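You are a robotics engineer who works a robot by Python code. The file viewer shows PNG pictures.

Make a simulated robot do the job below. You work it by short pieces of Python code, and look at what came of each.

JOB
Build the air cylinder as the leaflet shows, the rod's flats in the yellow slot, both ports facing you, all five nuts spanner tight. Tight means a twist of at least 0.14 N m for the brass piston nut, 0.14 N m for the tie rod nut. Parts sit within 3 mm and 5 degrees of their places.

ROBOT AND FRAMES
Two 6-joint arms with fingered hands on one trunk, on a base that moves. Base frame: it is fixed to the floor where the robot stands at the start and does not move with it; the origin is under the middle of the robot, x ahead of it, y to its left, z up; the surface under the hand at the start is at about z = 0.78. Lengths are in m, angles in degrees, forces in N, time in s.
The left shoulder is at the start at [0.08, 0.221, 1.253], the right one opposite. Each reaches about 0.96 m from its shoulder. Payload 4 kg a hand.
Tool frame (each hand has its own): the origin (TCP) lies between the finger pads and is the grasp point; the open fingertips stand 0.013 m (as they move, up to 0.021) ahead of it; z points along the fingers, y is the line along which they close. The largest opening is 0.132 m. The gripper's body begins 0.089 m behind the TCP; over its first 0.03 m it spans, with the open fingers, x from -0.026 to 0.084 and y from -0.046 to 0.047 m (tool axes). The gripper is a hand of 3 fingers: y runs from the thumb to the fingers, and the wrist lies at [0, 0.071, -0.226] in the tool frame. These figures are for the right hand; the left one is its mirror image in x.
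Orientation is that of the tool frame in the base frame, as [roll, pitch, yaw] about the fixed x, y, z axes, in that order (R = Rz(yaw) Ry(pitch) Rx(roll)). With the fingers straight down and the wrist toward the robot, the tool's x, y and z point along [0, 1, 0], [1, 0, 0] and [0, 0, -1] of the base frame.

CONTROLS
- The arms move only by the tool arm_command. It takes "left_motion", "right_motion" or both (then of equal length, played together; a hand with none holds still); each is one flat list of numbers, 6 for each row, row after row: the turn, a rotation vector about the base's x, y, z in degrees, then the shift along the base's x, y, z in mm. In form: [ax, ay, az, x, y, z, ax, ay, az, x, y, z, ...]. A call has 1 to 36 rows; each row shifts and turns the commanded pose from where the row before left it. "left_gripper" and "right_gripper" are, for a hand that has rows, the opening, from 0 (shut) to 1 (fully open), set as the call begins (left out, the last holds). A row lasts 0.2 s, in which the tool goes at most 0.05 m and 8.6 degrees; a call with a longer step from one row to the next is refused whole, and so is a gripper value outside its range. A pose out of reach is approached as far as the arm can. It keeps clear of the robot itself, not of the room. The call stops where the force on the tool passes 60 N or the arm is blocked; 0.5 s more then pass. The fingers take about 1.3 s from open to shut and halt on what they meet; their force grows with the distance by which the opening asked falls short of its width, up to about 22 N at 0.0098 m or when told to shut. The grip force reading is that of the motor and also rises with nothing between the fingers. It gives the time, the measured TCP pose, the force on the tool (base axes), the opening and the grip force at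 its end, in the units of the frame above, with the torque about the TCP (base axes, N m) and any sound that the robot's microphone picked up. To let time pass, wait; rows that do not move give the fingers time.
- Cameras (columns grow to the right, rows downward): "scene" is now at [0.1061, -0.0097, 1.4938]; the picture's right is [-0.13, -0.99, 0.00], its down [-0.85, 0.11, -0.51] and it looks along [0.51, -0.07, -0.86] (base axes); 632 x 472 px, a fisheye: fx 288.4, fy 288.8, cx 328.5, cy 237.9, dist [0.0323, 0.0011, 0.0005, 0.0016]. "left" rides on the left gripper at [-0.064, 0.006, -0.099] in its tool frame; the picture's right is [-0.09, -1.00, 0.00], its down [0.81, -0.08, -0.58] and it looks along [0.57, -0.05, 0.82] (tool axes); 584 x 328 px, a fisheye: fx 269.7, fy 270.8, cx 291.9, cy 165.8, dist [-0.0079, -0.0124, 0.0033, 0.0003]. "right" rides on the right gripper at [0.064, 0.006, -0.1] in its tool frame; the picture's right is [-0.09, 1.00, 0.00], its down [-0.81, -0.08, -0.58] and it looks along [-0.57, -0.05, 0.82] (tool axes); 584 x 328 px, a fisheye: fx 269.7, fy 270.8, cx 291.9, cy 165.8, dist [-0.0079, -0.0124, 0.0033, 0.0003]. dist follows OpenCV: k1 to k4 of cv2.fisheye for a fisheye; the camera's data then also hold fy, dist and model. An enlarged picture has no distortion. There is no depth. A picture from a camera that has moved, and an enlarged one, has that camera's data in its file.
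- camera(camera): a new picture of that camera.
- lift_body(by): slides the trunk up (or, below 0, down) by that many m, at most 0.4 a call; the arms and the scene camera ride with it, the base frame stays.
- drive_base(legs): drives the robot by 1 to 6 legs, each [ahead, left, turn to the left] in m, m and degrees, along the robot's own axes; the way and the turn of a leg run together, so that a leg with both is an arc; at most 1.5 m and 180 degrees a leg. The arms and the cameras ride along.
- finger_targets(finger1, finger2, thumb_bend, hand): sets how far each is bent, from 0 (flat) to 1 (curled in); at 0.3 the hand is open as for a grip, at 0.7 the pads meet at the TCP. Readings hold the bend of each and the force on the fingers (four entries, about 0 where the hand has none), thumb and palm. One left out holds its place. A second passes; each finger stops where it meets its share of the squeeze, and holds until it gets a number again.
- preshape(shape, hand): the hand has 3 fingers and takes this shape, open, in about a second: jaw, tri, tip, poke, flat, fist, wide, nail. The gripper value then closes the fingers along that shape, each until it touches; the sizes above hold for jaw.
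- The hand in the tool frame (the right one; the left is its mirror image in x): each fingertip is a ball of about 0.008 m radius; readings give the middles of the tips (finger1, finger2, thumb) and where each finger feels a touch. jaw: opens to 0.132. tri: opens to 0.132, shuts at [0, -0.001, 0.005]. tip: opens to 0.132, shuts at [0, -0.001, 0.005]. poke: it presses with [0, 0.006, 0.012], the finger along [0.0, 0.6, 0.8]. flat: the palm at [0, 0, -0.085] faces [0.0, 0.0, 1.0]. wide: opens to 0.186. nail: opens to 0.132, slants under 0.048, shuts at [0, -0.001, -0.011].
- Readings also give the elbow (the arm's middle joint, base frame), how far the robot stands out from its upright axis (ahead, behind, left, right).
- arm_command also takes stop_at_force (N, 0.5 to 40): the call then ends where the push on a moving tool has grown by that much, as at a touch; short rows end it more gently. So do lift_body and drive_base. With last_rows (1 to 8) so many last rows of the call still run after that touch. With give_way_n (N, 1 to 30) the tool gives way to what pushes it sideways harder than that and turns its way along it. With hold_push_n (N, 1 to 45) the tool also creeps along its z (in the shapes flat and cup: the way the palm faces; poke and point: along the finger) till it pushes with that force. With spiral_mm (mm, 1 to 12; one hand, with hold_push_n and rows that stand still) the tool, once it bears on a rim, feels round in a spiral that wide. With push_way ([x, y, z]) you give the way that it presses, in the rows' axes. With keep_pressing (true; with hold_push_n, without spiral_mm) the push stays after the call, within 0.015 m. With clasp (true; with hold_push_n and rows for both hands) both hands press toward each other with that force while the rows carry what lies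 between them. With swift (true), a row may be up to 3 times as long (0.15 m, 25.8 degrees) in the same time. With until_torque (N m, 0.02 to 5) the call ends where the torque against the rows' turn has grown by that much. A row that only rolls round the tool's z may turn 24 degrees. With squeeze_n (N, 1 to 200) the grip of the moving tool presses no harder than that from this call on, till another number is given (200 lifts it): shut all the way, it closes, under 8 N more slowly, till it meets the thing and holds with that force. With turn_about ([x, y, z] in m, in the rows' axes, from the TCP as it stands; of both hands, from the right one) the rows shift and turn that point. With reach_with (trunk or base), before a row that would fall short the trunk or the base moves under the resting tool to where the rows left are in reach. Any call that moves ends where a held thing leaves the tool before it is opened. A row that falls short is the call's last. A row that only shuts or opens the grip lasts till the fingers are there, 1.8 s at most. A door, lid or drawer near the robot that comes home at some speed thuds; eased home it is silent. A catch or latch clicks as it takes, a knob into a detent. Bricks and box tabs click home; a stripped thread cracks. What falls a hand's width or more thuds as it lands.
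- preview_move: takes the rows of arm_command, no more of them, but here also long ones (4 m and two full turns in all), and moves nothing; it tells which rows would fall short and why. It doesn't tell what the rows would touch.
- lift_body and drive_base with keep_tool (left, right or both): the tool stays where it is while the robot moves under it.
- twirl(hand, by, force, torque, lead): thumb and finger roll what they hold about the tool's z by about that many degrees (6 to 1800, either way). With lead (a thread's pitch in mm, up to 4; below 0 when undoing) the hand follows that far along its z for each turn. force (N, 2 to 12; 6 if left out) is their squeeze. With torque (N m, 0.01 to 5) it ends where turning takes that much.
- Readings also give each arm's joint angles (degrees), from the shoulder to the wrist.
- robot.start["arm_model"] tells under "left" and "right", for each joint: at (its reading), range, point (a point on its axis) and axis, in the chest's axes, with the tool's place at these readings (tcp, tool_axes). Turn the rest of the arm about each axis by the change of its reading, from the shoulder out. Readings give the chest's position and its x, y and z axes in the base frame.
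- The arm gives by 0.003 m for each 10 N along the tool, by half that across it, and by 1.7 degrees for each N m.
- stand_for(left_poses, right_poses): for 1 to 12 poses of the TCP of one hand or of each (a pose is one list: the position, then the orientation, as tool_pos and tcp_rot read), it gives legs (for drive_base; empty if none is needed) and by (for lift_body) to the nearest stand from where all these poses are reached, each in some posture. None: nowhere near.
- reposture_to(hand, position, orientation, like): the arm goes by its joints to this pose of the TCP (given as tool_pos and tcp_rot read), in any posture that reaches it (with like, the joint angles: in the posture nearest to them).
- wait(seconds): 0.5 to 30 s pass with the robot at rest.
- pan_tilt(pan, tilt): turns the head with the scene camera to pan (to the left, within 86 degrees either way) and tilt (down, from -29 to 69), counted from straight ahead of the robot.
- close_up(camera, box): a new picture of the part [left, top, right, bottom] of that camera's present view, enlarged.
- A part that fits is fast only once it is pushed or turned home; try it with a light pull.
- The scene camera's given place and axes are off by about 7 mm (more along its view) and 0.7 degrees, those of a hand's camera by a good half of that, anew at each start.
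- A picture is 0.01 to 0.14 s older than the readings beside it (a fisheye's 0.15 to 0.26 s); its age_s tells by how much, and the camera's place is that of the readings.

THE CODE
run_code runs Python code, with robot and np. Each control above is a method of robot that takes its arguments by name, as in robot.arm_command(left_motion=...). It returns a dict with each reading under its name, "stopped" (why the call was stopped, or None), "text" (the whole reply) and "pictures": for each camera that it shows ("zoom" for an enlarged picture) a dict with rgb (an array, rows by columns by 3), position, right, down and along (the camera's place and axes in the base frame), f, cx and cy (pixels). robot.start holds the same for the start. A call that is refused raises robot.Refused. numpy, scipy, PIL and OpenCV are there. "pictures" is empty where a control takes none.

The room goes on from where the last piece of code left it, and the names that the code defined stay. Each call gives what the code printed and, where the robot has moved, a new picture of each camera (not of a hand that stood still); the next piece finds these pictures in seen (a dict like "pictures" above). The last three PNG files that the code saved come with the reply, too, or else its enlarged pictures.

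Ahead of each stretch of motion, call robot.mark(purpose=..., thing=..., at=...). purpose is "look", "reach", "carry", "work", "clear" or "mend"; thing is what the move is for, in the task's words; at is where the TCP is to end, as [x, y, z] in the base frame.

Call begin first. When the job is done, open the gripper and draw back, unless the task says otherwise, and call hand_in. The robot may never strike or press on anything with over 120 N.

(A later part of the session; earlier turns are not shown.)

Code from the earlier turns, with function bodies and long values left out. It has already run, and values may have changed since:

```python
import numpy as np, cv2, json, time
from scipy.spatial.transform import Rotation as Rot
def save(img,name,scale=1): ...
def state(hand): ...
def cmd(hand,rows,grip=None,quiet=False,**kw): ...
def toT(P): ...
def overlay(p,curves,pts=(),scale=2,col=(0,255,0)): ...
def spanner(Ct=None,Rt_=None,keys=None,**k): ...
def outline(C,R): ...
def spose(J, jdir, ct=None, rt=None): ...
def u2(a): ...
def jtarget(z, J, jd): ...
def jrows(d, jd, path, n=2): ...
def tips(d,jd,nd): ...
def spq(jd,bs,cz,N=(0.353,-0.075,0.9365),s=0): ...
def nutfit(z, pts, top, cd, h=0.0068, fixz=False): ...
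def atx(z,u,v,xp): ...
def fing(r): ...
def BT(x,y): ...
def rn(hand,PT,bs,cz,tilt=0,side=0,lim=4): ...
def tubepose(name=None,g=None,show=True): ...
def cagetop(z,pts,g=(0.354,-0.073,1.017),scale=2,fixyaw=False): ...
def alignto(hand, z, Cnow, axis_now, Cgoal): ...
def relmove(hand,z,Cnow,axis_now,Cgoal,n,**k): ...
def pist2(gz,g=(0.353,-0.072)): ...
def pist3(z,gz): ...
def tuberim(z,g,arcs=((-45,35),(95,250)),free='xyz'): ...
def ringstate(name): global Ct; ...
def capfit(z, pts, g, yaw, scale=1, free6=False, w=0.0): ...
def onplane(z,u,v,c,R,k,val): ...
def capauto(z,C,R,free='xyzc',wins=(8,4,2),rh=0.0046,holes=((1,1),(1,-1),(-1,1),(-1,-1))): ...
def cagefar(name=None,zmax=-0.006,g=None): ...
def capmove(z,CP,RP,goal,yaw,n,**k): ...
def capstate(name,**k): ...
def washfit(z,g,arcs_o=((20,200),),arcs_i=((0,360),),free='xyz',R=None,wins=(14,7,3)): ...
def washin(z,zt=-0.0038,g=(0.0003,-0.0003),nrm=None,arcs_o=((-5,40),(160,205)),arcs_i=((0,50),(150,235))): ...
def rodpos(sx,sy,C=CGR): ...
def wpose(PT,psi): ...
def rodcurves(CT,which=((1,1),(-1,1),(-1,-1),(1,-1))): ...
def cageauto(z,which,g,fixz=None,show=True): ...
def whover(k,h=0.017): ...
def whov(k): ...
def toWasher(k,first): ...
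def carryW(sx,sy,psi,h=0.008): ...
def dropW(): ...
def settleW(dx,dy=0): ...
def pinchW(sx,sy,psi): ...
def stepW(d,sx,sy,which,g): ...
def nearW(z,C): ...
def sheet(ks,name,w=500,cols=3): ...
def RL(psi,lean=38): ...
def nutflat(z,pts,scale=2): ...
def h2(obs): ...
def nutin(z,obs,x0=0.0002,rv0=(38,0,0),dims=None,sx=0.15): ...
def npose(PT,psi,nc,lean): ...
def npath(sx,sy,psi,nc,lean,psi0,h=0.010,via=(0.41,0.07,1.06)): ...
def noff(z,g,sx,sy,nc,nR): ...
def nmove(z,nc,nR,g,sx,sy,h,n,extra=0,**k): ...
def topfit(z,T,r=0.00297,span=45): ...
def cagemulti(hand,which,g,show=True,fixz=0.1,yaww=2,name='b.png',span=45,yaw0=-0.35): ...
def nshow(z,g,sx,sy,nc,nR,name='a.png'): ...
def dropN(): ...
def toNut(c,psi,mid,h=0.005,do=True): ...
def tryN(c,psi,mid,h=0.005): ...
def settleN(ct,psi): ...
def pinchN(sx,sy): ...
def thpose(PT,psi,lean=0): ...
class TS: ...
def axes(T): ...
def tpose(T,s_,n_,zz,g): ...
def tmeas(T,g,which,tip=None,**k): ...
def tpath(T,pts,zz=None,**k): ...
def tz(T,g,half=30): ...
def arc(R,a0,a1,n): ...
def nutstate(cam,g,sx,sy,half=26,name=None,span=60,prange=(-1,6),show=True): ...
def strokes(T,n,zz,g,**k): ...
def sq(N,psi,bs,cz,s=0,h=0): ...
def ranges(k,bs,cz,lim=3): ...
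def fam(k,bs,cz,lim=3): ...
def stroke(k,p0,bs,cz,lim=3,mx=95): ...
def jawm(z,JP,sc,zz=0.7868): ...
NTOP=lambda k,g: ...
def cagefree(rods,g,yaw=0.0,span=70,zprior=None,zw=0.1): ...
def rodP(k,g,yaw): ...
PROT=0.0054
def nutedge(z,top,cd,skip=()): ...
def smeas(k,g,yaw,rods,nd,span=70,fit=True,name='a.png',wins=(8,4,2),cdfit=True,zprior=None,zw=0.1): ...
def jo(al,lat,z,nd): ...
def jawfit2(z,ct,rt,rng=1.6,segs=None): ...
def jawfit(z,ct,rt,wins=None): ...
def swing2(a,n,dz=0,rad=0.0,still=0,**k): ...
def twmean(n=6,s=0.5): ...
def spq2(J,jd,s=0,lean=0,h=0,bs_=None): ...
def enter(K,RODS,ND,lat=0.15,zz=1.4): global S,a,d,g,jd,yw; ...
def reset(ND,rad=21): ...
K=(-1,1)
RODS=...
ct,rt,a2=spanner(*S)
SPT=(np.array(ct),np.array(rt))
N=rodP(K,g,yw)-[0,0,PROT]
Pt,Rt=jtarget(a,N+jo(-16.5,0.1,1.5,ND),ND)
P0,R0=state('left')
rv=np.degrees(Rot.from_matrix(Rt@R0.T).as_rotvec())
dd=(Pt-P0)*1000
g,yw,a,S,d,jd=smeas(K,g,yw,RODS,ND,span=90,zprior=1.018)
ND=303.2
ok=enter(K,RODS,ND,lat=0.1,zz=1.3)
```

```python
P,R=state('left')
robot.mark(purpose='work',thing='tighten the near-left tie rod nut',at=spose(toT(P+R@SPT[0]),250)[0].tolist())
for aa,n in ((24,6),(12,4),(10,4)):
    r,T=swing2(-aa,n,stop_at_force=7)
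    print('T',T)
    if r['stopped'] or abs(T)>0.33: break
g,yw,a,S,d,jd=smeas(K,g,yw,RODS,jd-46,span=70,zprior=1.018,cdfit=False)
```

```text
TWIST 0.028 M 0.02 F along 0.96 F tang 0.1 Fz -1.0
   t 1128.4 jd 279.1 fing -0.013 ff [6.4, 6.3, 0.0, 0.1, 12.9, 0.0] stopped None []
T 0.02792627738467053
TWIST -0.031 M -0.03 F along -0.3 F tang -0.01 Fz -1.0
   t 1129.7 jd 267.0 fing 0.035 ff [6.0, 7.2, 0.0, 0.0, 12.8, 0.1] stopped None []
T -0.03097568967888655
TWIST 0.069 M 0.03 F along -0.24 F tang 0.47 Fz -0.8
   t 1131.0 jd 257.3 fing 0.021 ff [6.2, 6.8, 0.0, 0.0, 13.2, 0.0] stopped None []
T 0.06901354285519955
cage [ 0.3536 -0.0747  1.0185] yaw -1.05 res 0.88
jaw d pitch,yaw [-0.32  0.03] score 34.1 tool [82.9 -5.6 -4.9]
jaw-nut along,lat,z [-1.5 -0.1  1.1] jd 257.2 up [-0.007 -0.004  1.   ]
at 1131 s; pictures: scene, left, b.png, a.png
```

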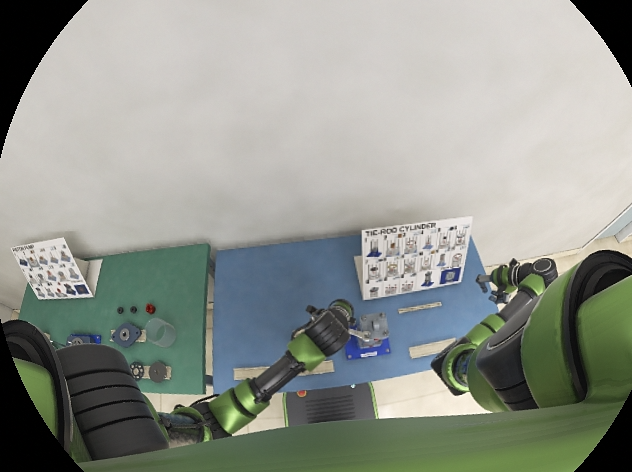

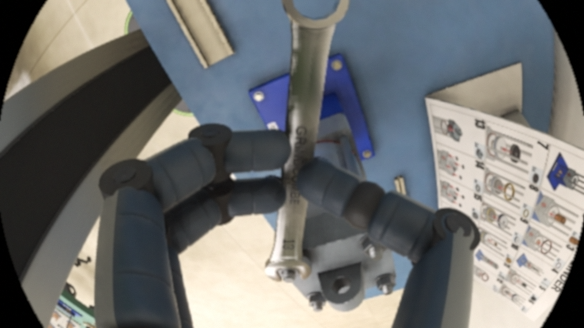

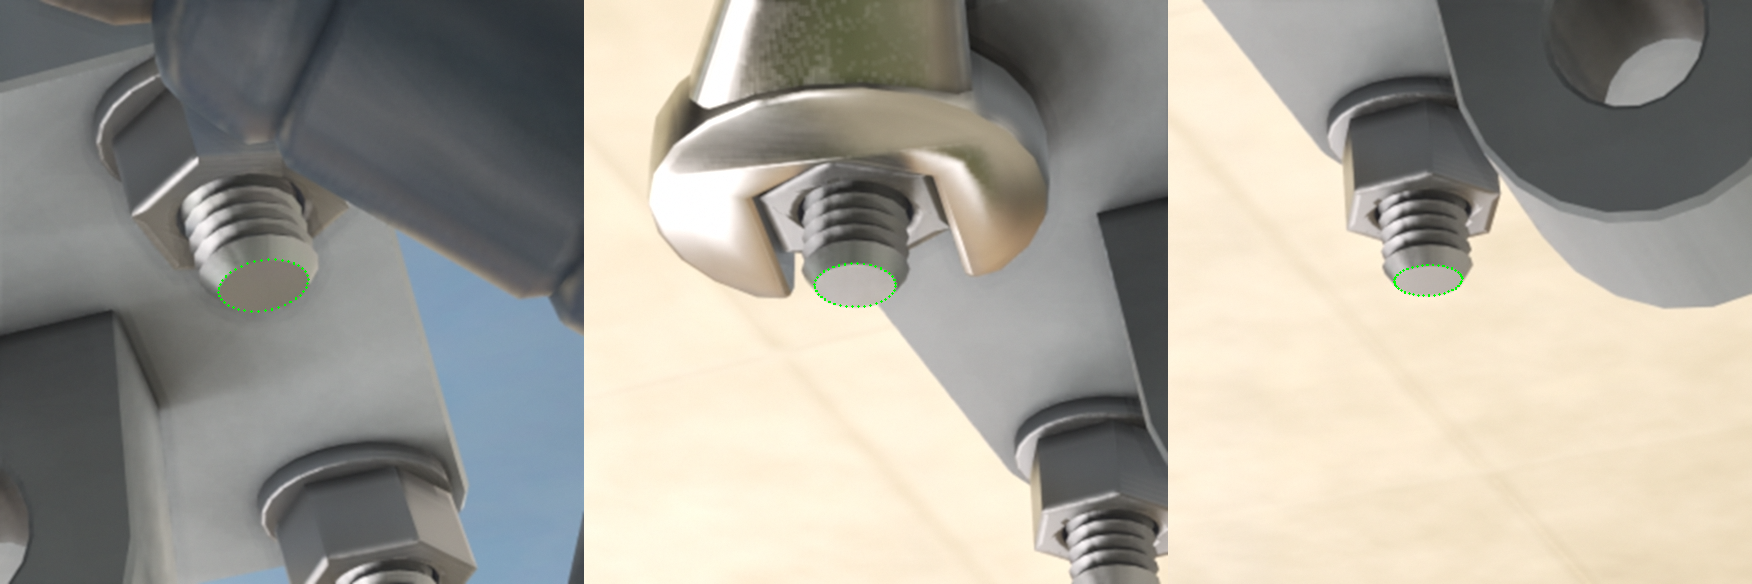

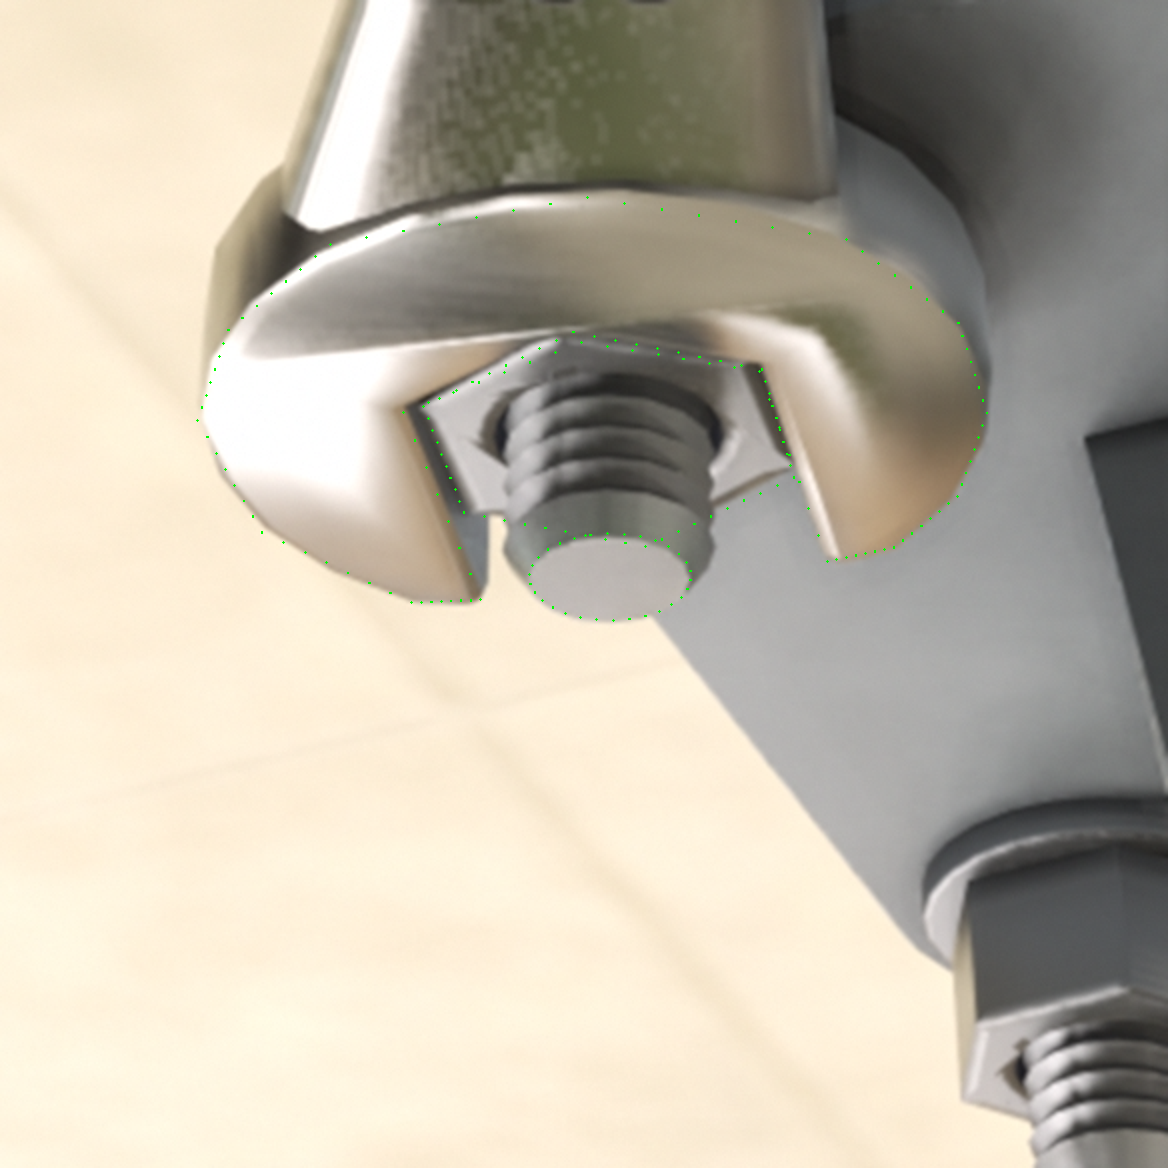

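```python
r,T=swing2(-10,4,stop_at_force=7)
print(T)
g,yw,a,S,d,jd=smeas(K,g,yw,RODS[1:],jd-7,span=70,zprior=1.018,cdfit=True)
```

```text
TWIST 0.048 M 0.13 F along -0.17 F tang -0.99 Fz -0.7
   t 1132.6 jd 246.9 fing 0.05 ff [6.4, 6.3, 0.0, 0.1, 13.4, 0.1] stopped None []
0.04755910479992678
cage [ 0.3529 -0.0758  1.0185] yaw -0.02 res 0.51
jaw d pitch,yaw [ 0.08 -0.25] score 32.6 tool [82.9 -6.  -5.5]
nut dir 252.2 dz -0.3 score 16.5
jaw-nut along,lat,z [-2.4  0.4  1.6] jd 247.1 up [-0.009 -0.     1.   ]
at 1133 s; pictures: scene, left, b.png, a.png
```

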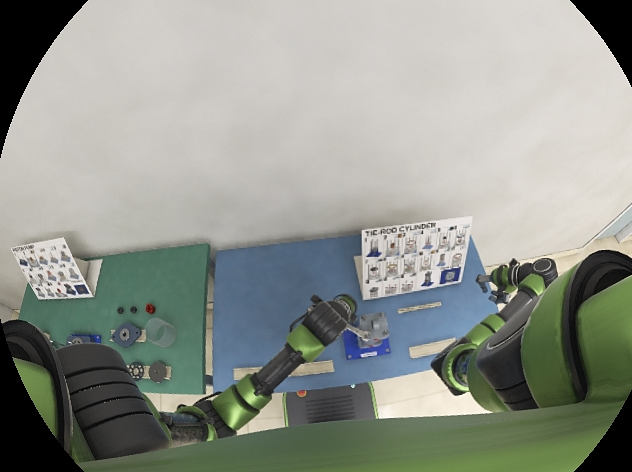

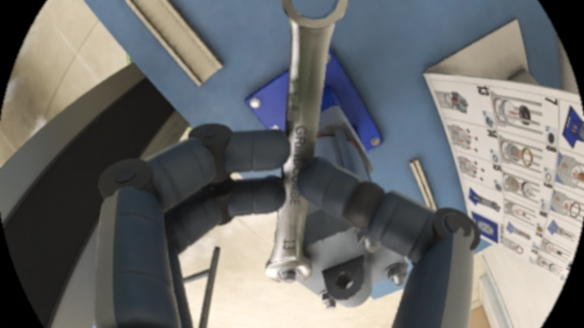

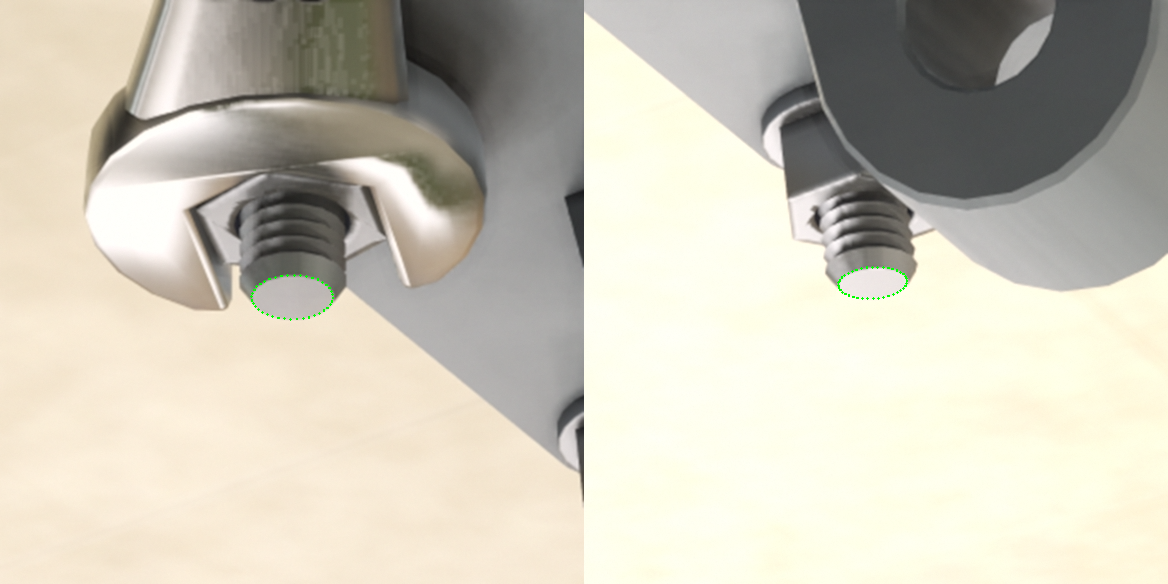

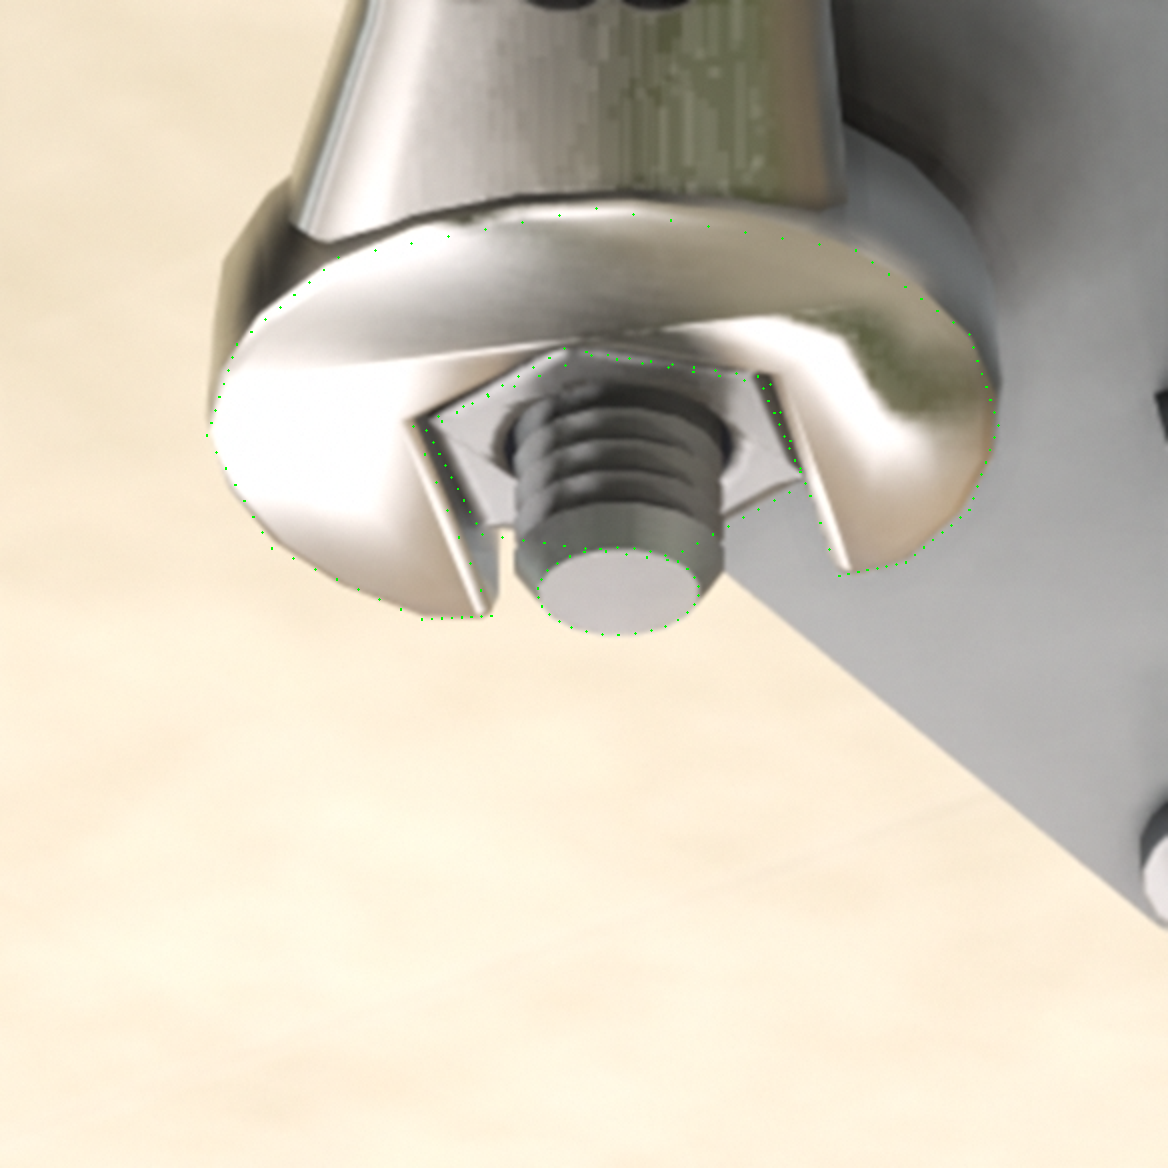

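```python
ND=311.0
r=reset(ND)
g,yw,a,S,d,jd=smeas(K,g,yw,RODS,ND,span=100,zprior=1.018)
```

```text
t 1139.0 stopped: None | left pos [0.2773, 0.0092, 1.0072] rot [-179.5, -0.8, -73.3] F [1.9, 0.4, -0.6] M [0.01, -0.02, 0.03] open 0.0037 grip 15.6 ff [5.8, 7.3, 0.1, 0.0, 13.0, 0.0] q [-78.2, -12.6, 0.0, 112.4, -41.2, -104.7, -86.6]
   > left_touch: [[-0.0138, 0.0054, -0.0047], [0.0108, 0.0049, -0.0029], [0.0007, -0.0092, -0.0039]]
   > left joints allow a turn about the tool's z of: [80.0, -10.0]
   > stops so far: 1
cage [ 0.3561 -0.075   1.0189] yaw -0.13 res 0.61
jaw d pitch,yaw [-0.28  0.08] score 26.7 tool [82.9 -5.5 -4.9]
nut dir 310.5 dz -0.3 score 17.3
jaw-nut along,lat,z [-22.   -0.1   1.2] jd 311.0 up [ 0.002 -0.012  1.   ]
at 1139 s; pictures: scene, left, b.png, a.png
```

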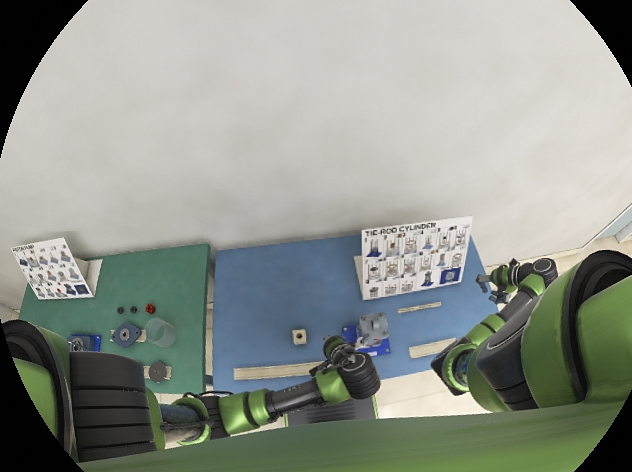

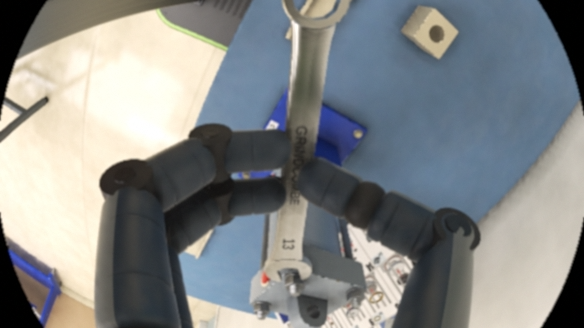

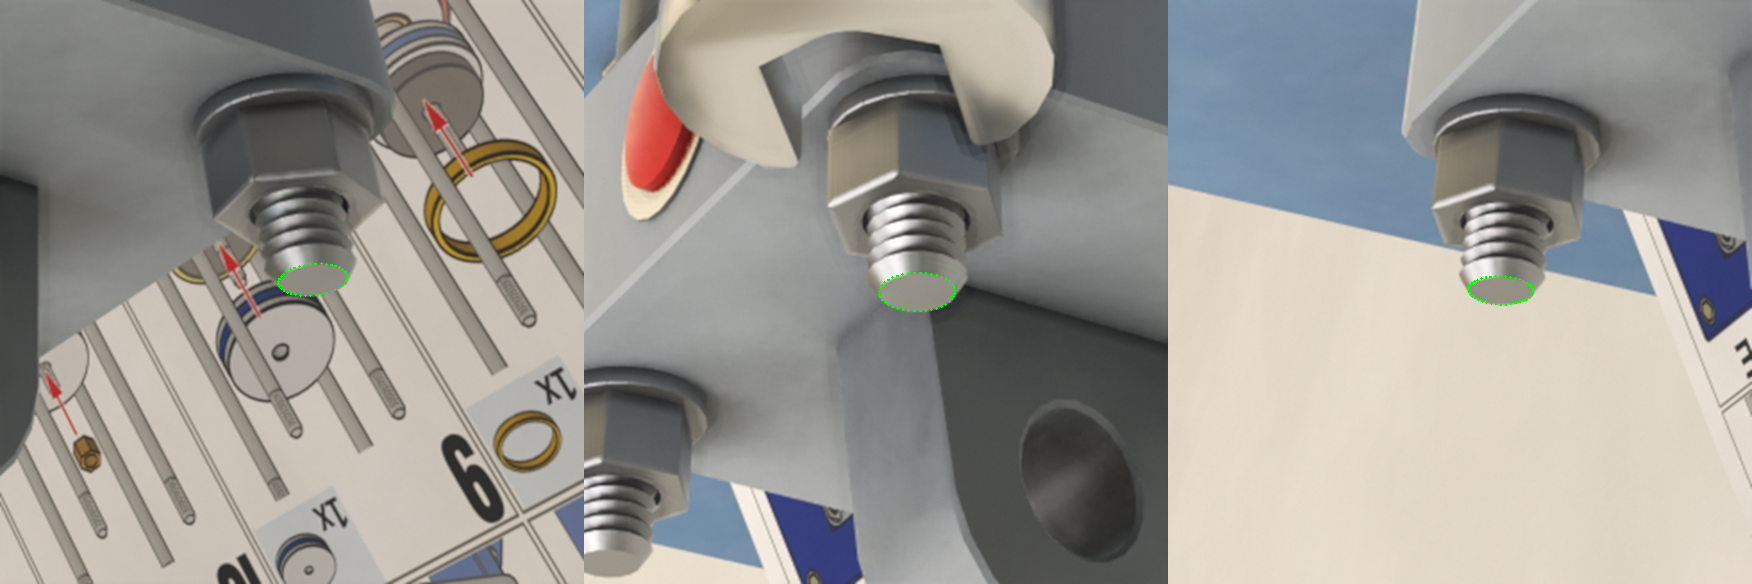

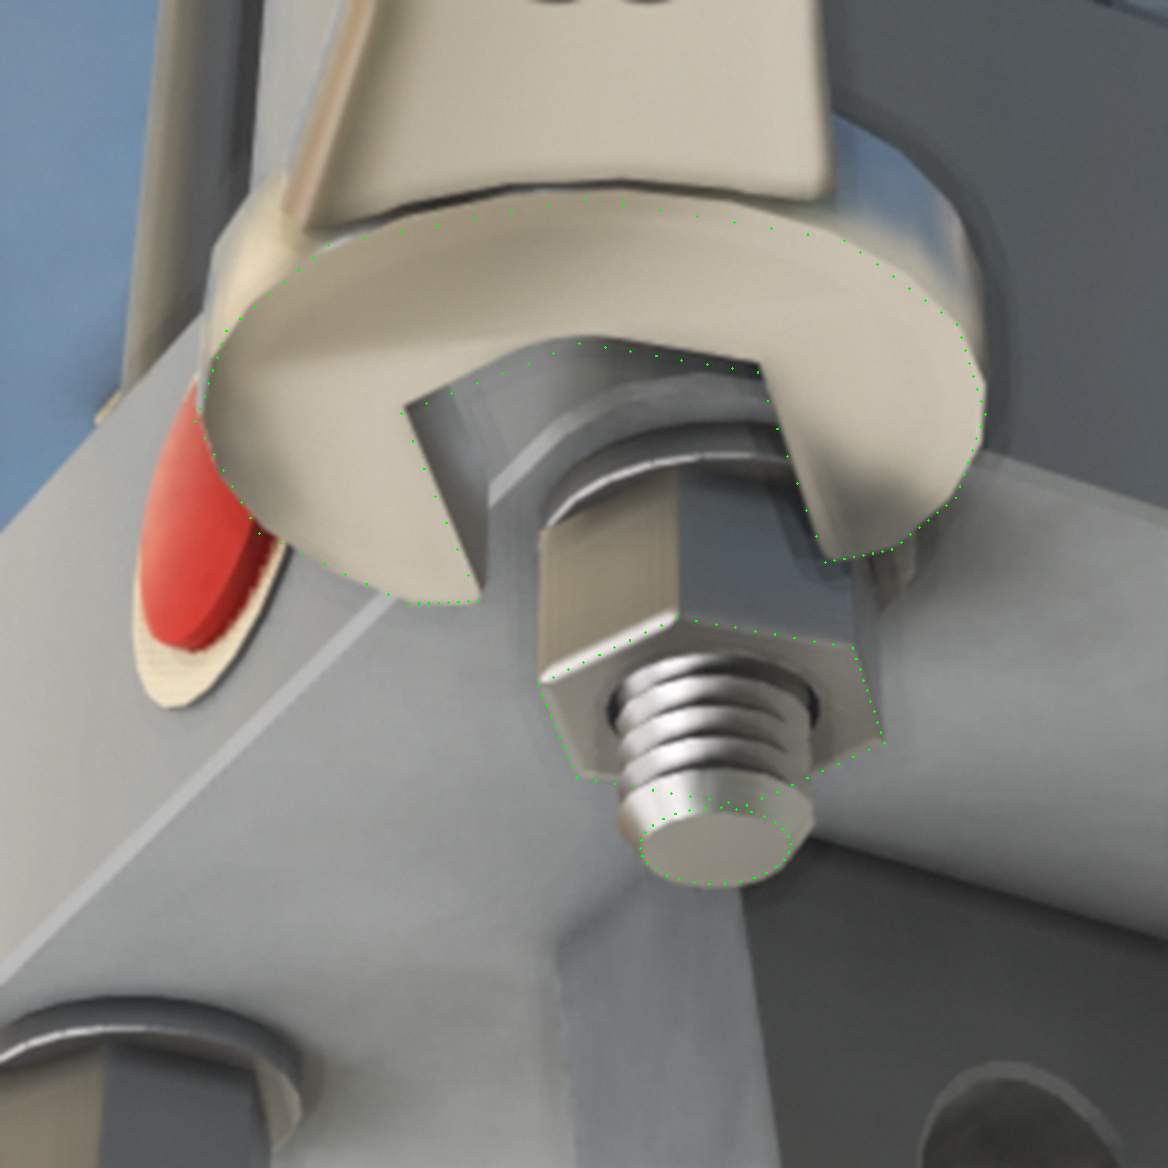

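```python
ND=310.7
r=cmd('left',jrows(d,jd,[(jo(-15.5,0.15,1.4,ND),ND)],n=3),stop_at_force=2.5)
g,yw,a,S,d,jd=smeas(K,g,yw,RODS,ND,span=70,zprior=1.018)
ok=False
if abs(d@u2(ND+90))<0.00045 and not r['stopped']:
    ok=enter(K,RODS,ND,lat=0.1,zz=1.3)
print(ok)
```

```text
t 1140.2 stopped: None | left pos [0.2804, 0.0046, 1.0067] rot [-179.5, -0.8, -73.3] F [-1.2, 0.2, -1.0] M [0.01, 0.01, 0.06] open 0.0037 grip 15.9 ff [5.7, 7.1, 0.0, 0.1, 13.0, 0.0] q [-77.5, -11.8, 0.0, 111.7, -41.2, -104.3, -87.3]
   > left_touch: [[-0.0137, 0.0041, -0.0038], [0.011, 0.0049, -0.0025], [-0.0004, -0.0096, -0.0035]]
   > left joints allow a turn about the tool's z of: [80.0, -10.0]
   > stops so far: 1
cage [ 0.355  -0.0757  1.0185] yaw -0.33 res 0.55
jaw d pitch,yaw [-0.76 -0.07] score 25.0 tool [82.9 -5.7 -4.2]
nut dir 310.2 dz -0.3 score 16.5
jaw-nut along,lat,z [-16.2   0.7   0.6] jd 311.0 up [ 0.007 -0.021  1.   ]
False
at 1140 s; pictures: scene, left, b.png, a.png
```

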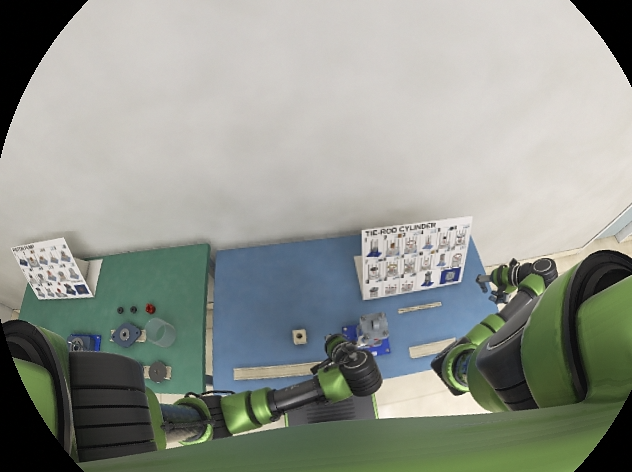

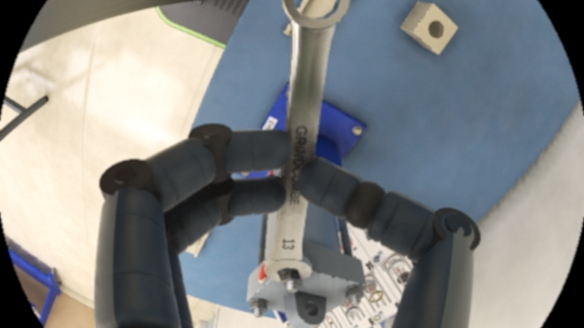

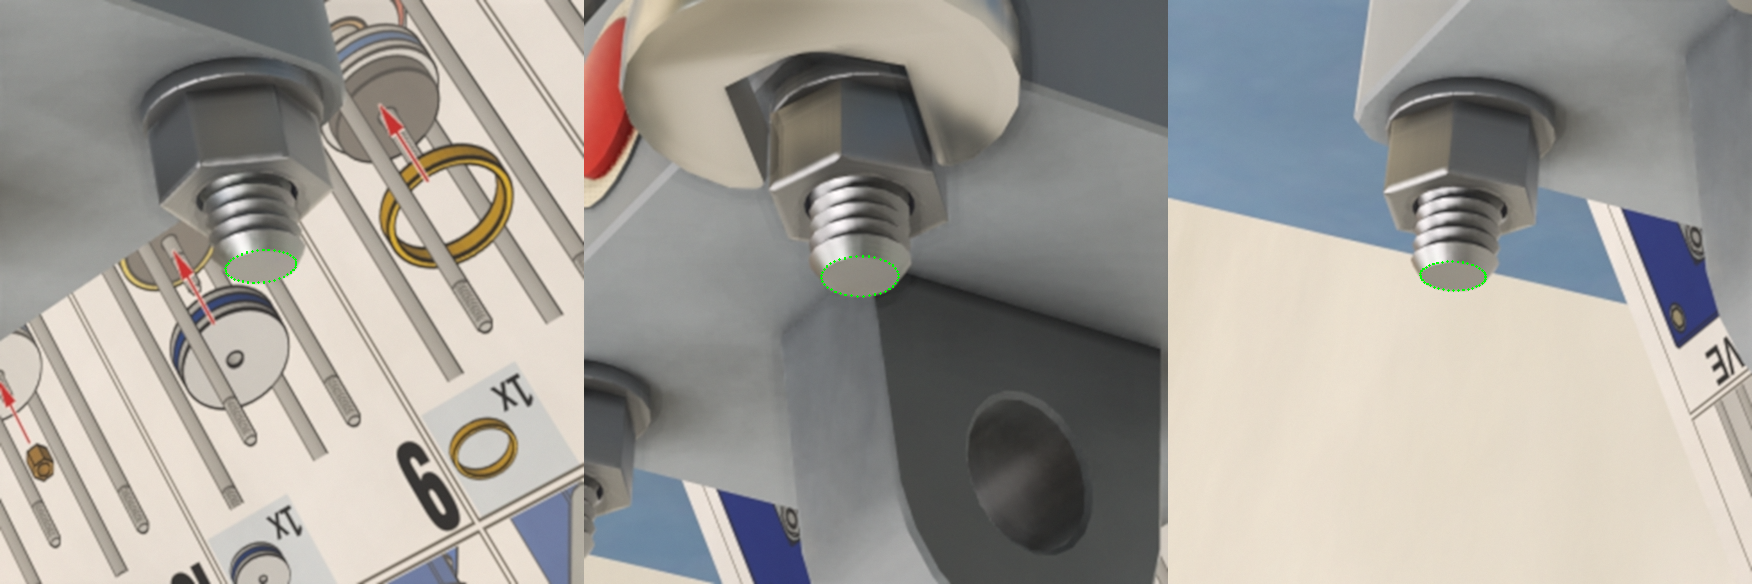

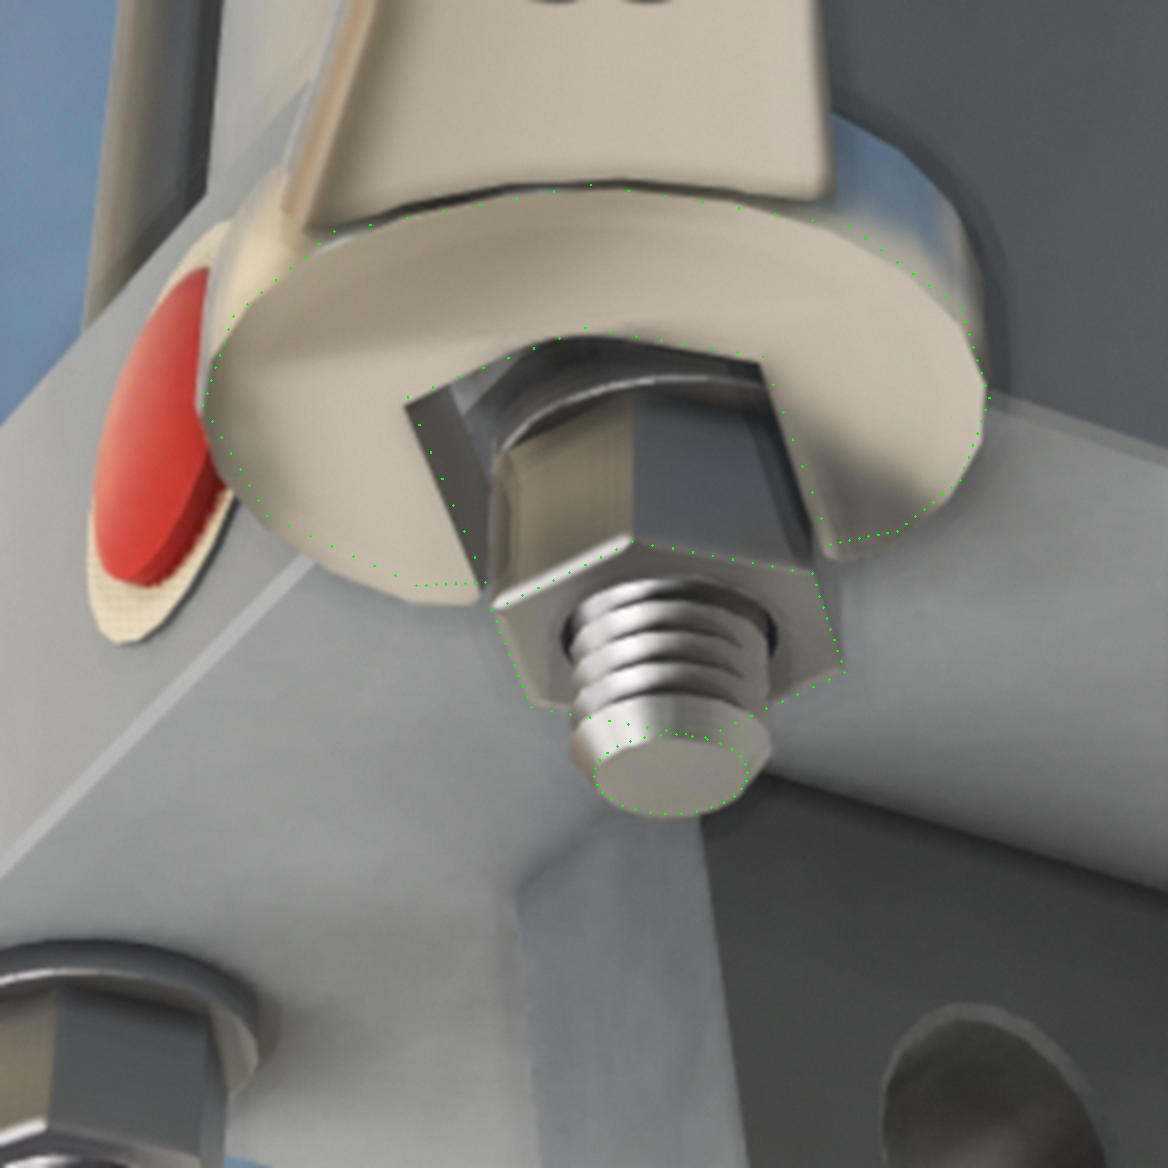

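```python
ND=310.5
d=jo(-16.2,0.6,1.1,ND)
r=cmd('left',jrows(d,jd,[(jo(-14.8,0.1,1.3,ND),310.7)],n=2),stop_at_force=2.5)
g,yw,a,S,d,jd=smeas(K,g,yw,RODS,ND,span=70,zprior=1.018)
ok=False
if abs(d@u2(ND+90))<0.00045 and not r['stopped']:
    ok=enter(K,RODS,ND,lat=0.1,zz=1.1)
print(ok)
```

```text
t 1140.8 stopped: None | left pos [0.2815, 0.0035, 1.0067] rot [-179.5, -0.7, -73.9] F [-0.6, 0.8, -0.3] M [0.04, 0.04, -0.05] open 0.0035 grip 16.2 ff [5.7, 6.1, 0.0, 0.0, 11.8, 0.1] q [-77.3, -11.7, 0.0, 111.7, -41.2, -104.0, -87.9]
   > left_touch: [[-0.0131, 0.0039, -0.0035], [0.0133, 0.0041, -0.0042], [-0.0016, -0.0097, -0.0026]]
   > left joints allow a turn about the tool's z of: [80.0, -10.0]
   > stops so far: 1
cage [ 0.3535 -0.0766  1.018 ] yaw -0.83 res 0.67
jaw d pitch,yaw [-0.84 -0.1 ] score 26.5 tool [82.9 -5.8 -4.1]
nut dir 310.0 dz -0.3 score 17.3
jaw-nut along,lat,z [-15.3   1.1   1. ] jd 310.5 up [ 0.008 -0.023  1.   ]
False
at 1141 s; pictures: scene, b.png, a.png
```

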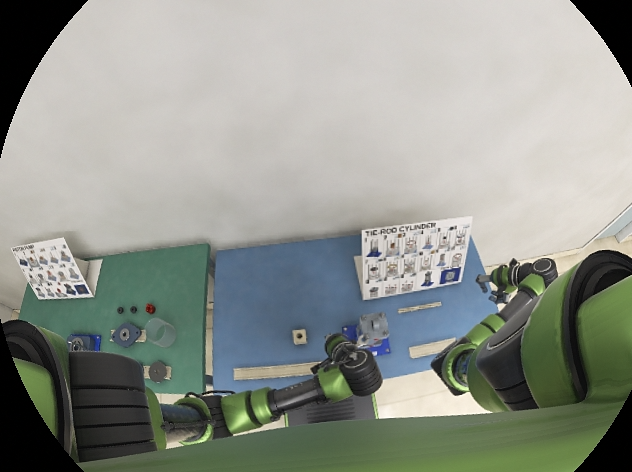

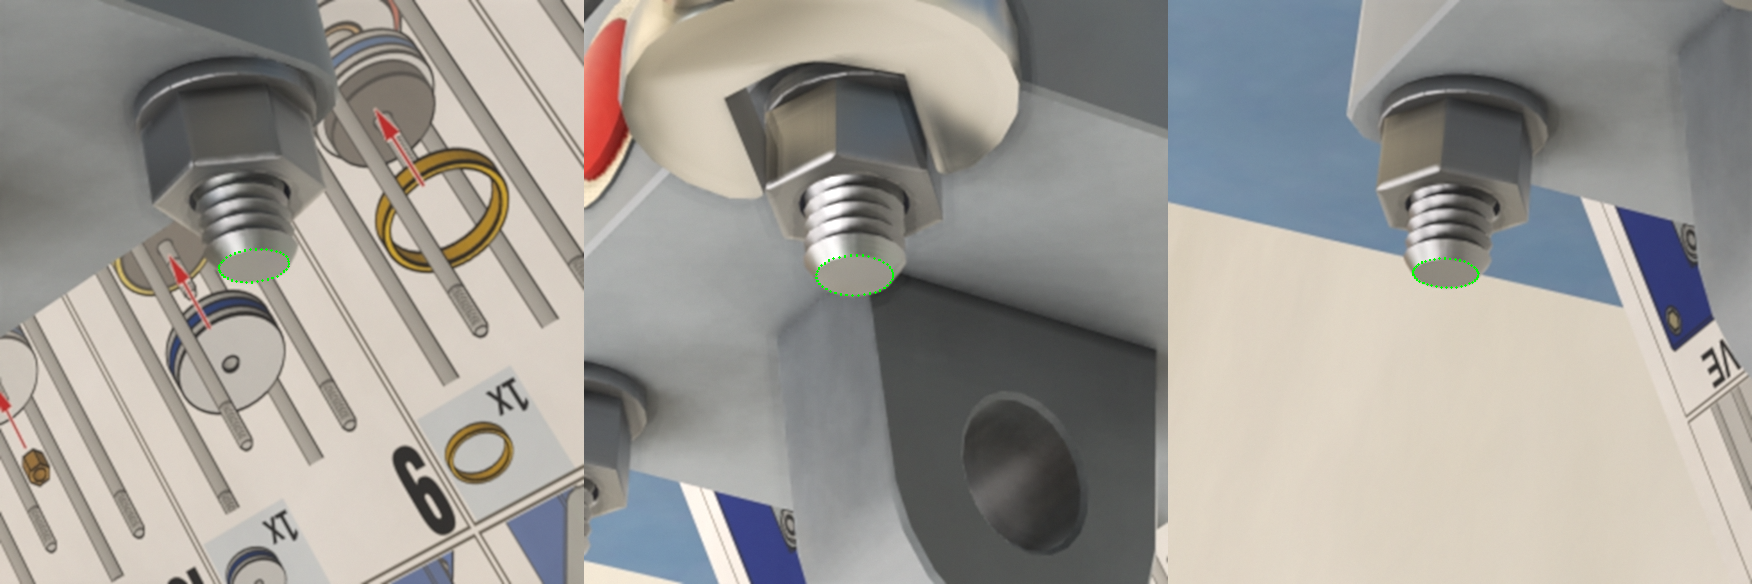

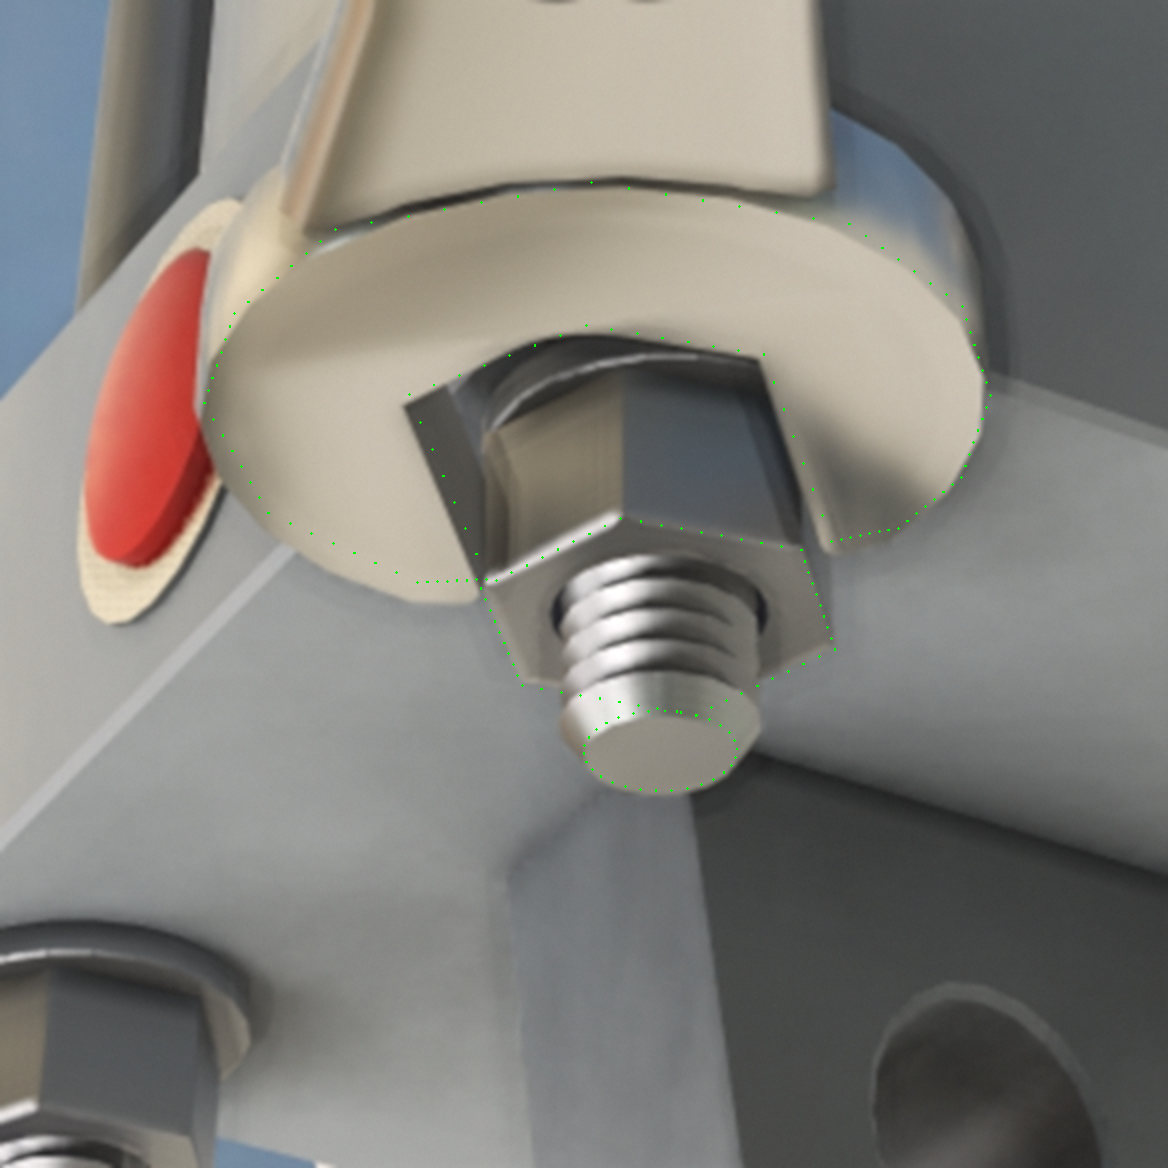

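```python
z=robot.close_up(camera='left',box=[222,90,382,250])['pictures']['zoom']
save(z['rgb'],'c.png')
```

```text
at 1141 s; pictures: c.png
```

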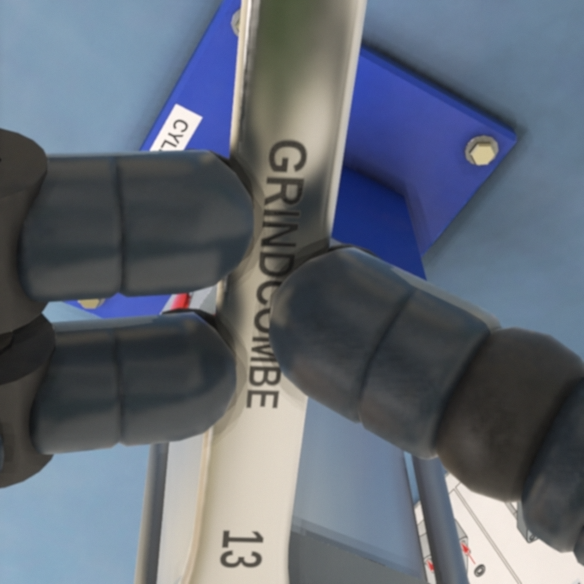

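```python
ct,rt,a=spanner(SPT[0]+[0,0,0.0005],SPT[1])
P,R=a['tool']; save(overlay(a,outline(P+R@ct,R@rt)),'c.png')
```

```text
{'jr': 0.98, 'jl': 0.97, 'tr': 0.79, '13': 0.99, 'G': 0.69, 'BE': 0.81} res 3.3
jaw in tool [83.1 -5.6 -4.5] jaw dir/up in tool [ 0.957 -0.287  0.03 ] [ 0.022 -0.029 -0.999] | bench [ 0.3164 -0.0359  1.014 ] dir -49.8 up [ 0.024 -0.002  1.   ]
at 1141 s; pictures: c.png
```

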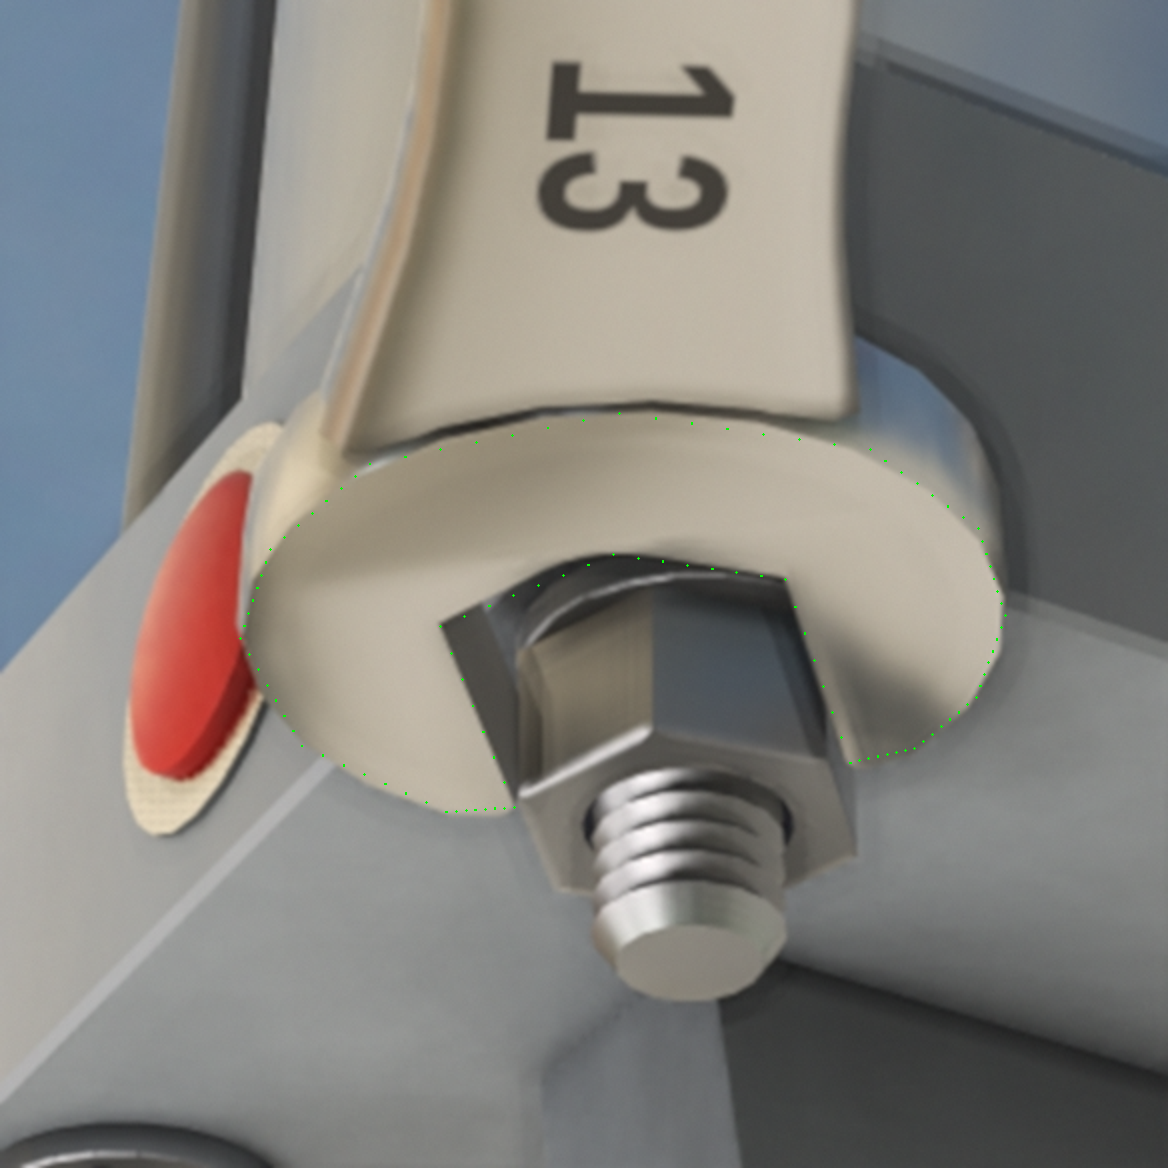

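```python
SPT=(np.array(ct),np.array(rt))
g,yw,a,S,d,jd=smeas(K,g,yw,RODS,ND,span=70,zprior=1.018,fit=False)
r=cmd('left',jrows(d,jd,[(jo(-14.6,0.05,1.2,ND),jd)],n=2),stop_at_force=2.5)
g,yw,a,S,d,jd=smeas(K,g,yw,RODS,ND,span=70,zprior=1.018,fit=False)
ok=False
if abs(d@u2(ND+90))<0.00045 and not r['stopped']:
    ok=enter(K,RODS,ND,lat=0.1,zz=1.1)
print(ok)
```

```text
cage [ 0.3535 -0.0767  1.018 ] yaw -0.83 res 0.68
nut dir 310.0 dz -0.3 score 16.7
jaw-nut along,lat,z [-15.3   0.9   1.4] jd 310.2 up [ 0.024 -0.002  1.   ]
t 1141.8 stopped: None | left pos [0.2805, 0.0032, 1.007] rot [-179.4, -0.7, -73.9] F [-1.0, 2.6, -0.8] M [0.01, 0.01, 0.0] open 0.0035 grip 16.0 ff [6.0, 6.1, 0.1, 0.0, 12.8, 0.0] q [-77.5, -11.6, 0.0, 111.6, -41.2, -104.1, -87.8]
   > left_touch: [[-0.0142, 0.0033, -0.0047], [0.0109, 0.004, -0.0043], [0.0001, -0.0081, -0.0019]]
   > left joints allow a turn about the tool's z of: [80.0, -10.0]
   > stops so far: 1
cage [ 0.3539 -0.0763  1.0176] yaw -0.22 res 0.69
nut dir 310.5 dz -0.45 score 17.9
jaw-nut along,lat,z [-14.9   0.2   1.8] jd 310.2 up [ 0.026 -0.003  1.   ]
t 1142.8 stopped: stopped in row 3 (left hand): the force on the tool changed by as much as was asked; the commanded pose now lies on the row's line, as far along as the tool got | left pos [0.2805, 0.0032, 1.0075] rot [-179.5, -0.6, -73.9] F [-1.7, 2.4, -0.6] M [0.0, 0.01, -0.01] open 0.0038 grip 16.6 ff [6.1, 6.8, 0.1, 0.0, 13.4, 0.0] q [-77.5, -11.7, 0.0, 111.8, -41.2, -104.2, -87.8]
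   > left_touch: [[-0.0152, 0.005, -0.0041], [0.0113, 0.0048, -0.0045], [0.0001, -0.0093, -0.0024]]
   > left joints allow a turn about the tool's z of: [80.0, -10.0]
   > stops so far: 1
   > stopped in row 3 (left hand): the force on the tool changed by as much as was asked; the commanded pose now lies on the row's line, as far along as the tool got
cage [ 0.3541 -0.0763  1.0176] yaw -0.28 res 0.9
jaw d pitch,yaw [-0.48 -0.25] score 26.9 tool [83.  -6.  -3.8]
nut dir 311.0 dz -0.3 score 17.4
jaw-nut along,lat,z [-15.    0.3   1.5] jd 310.5 up [ 0.03  -0.01   0.999]
False
at 1143 s; pictures: scene, a.png, b.png, c.png
```

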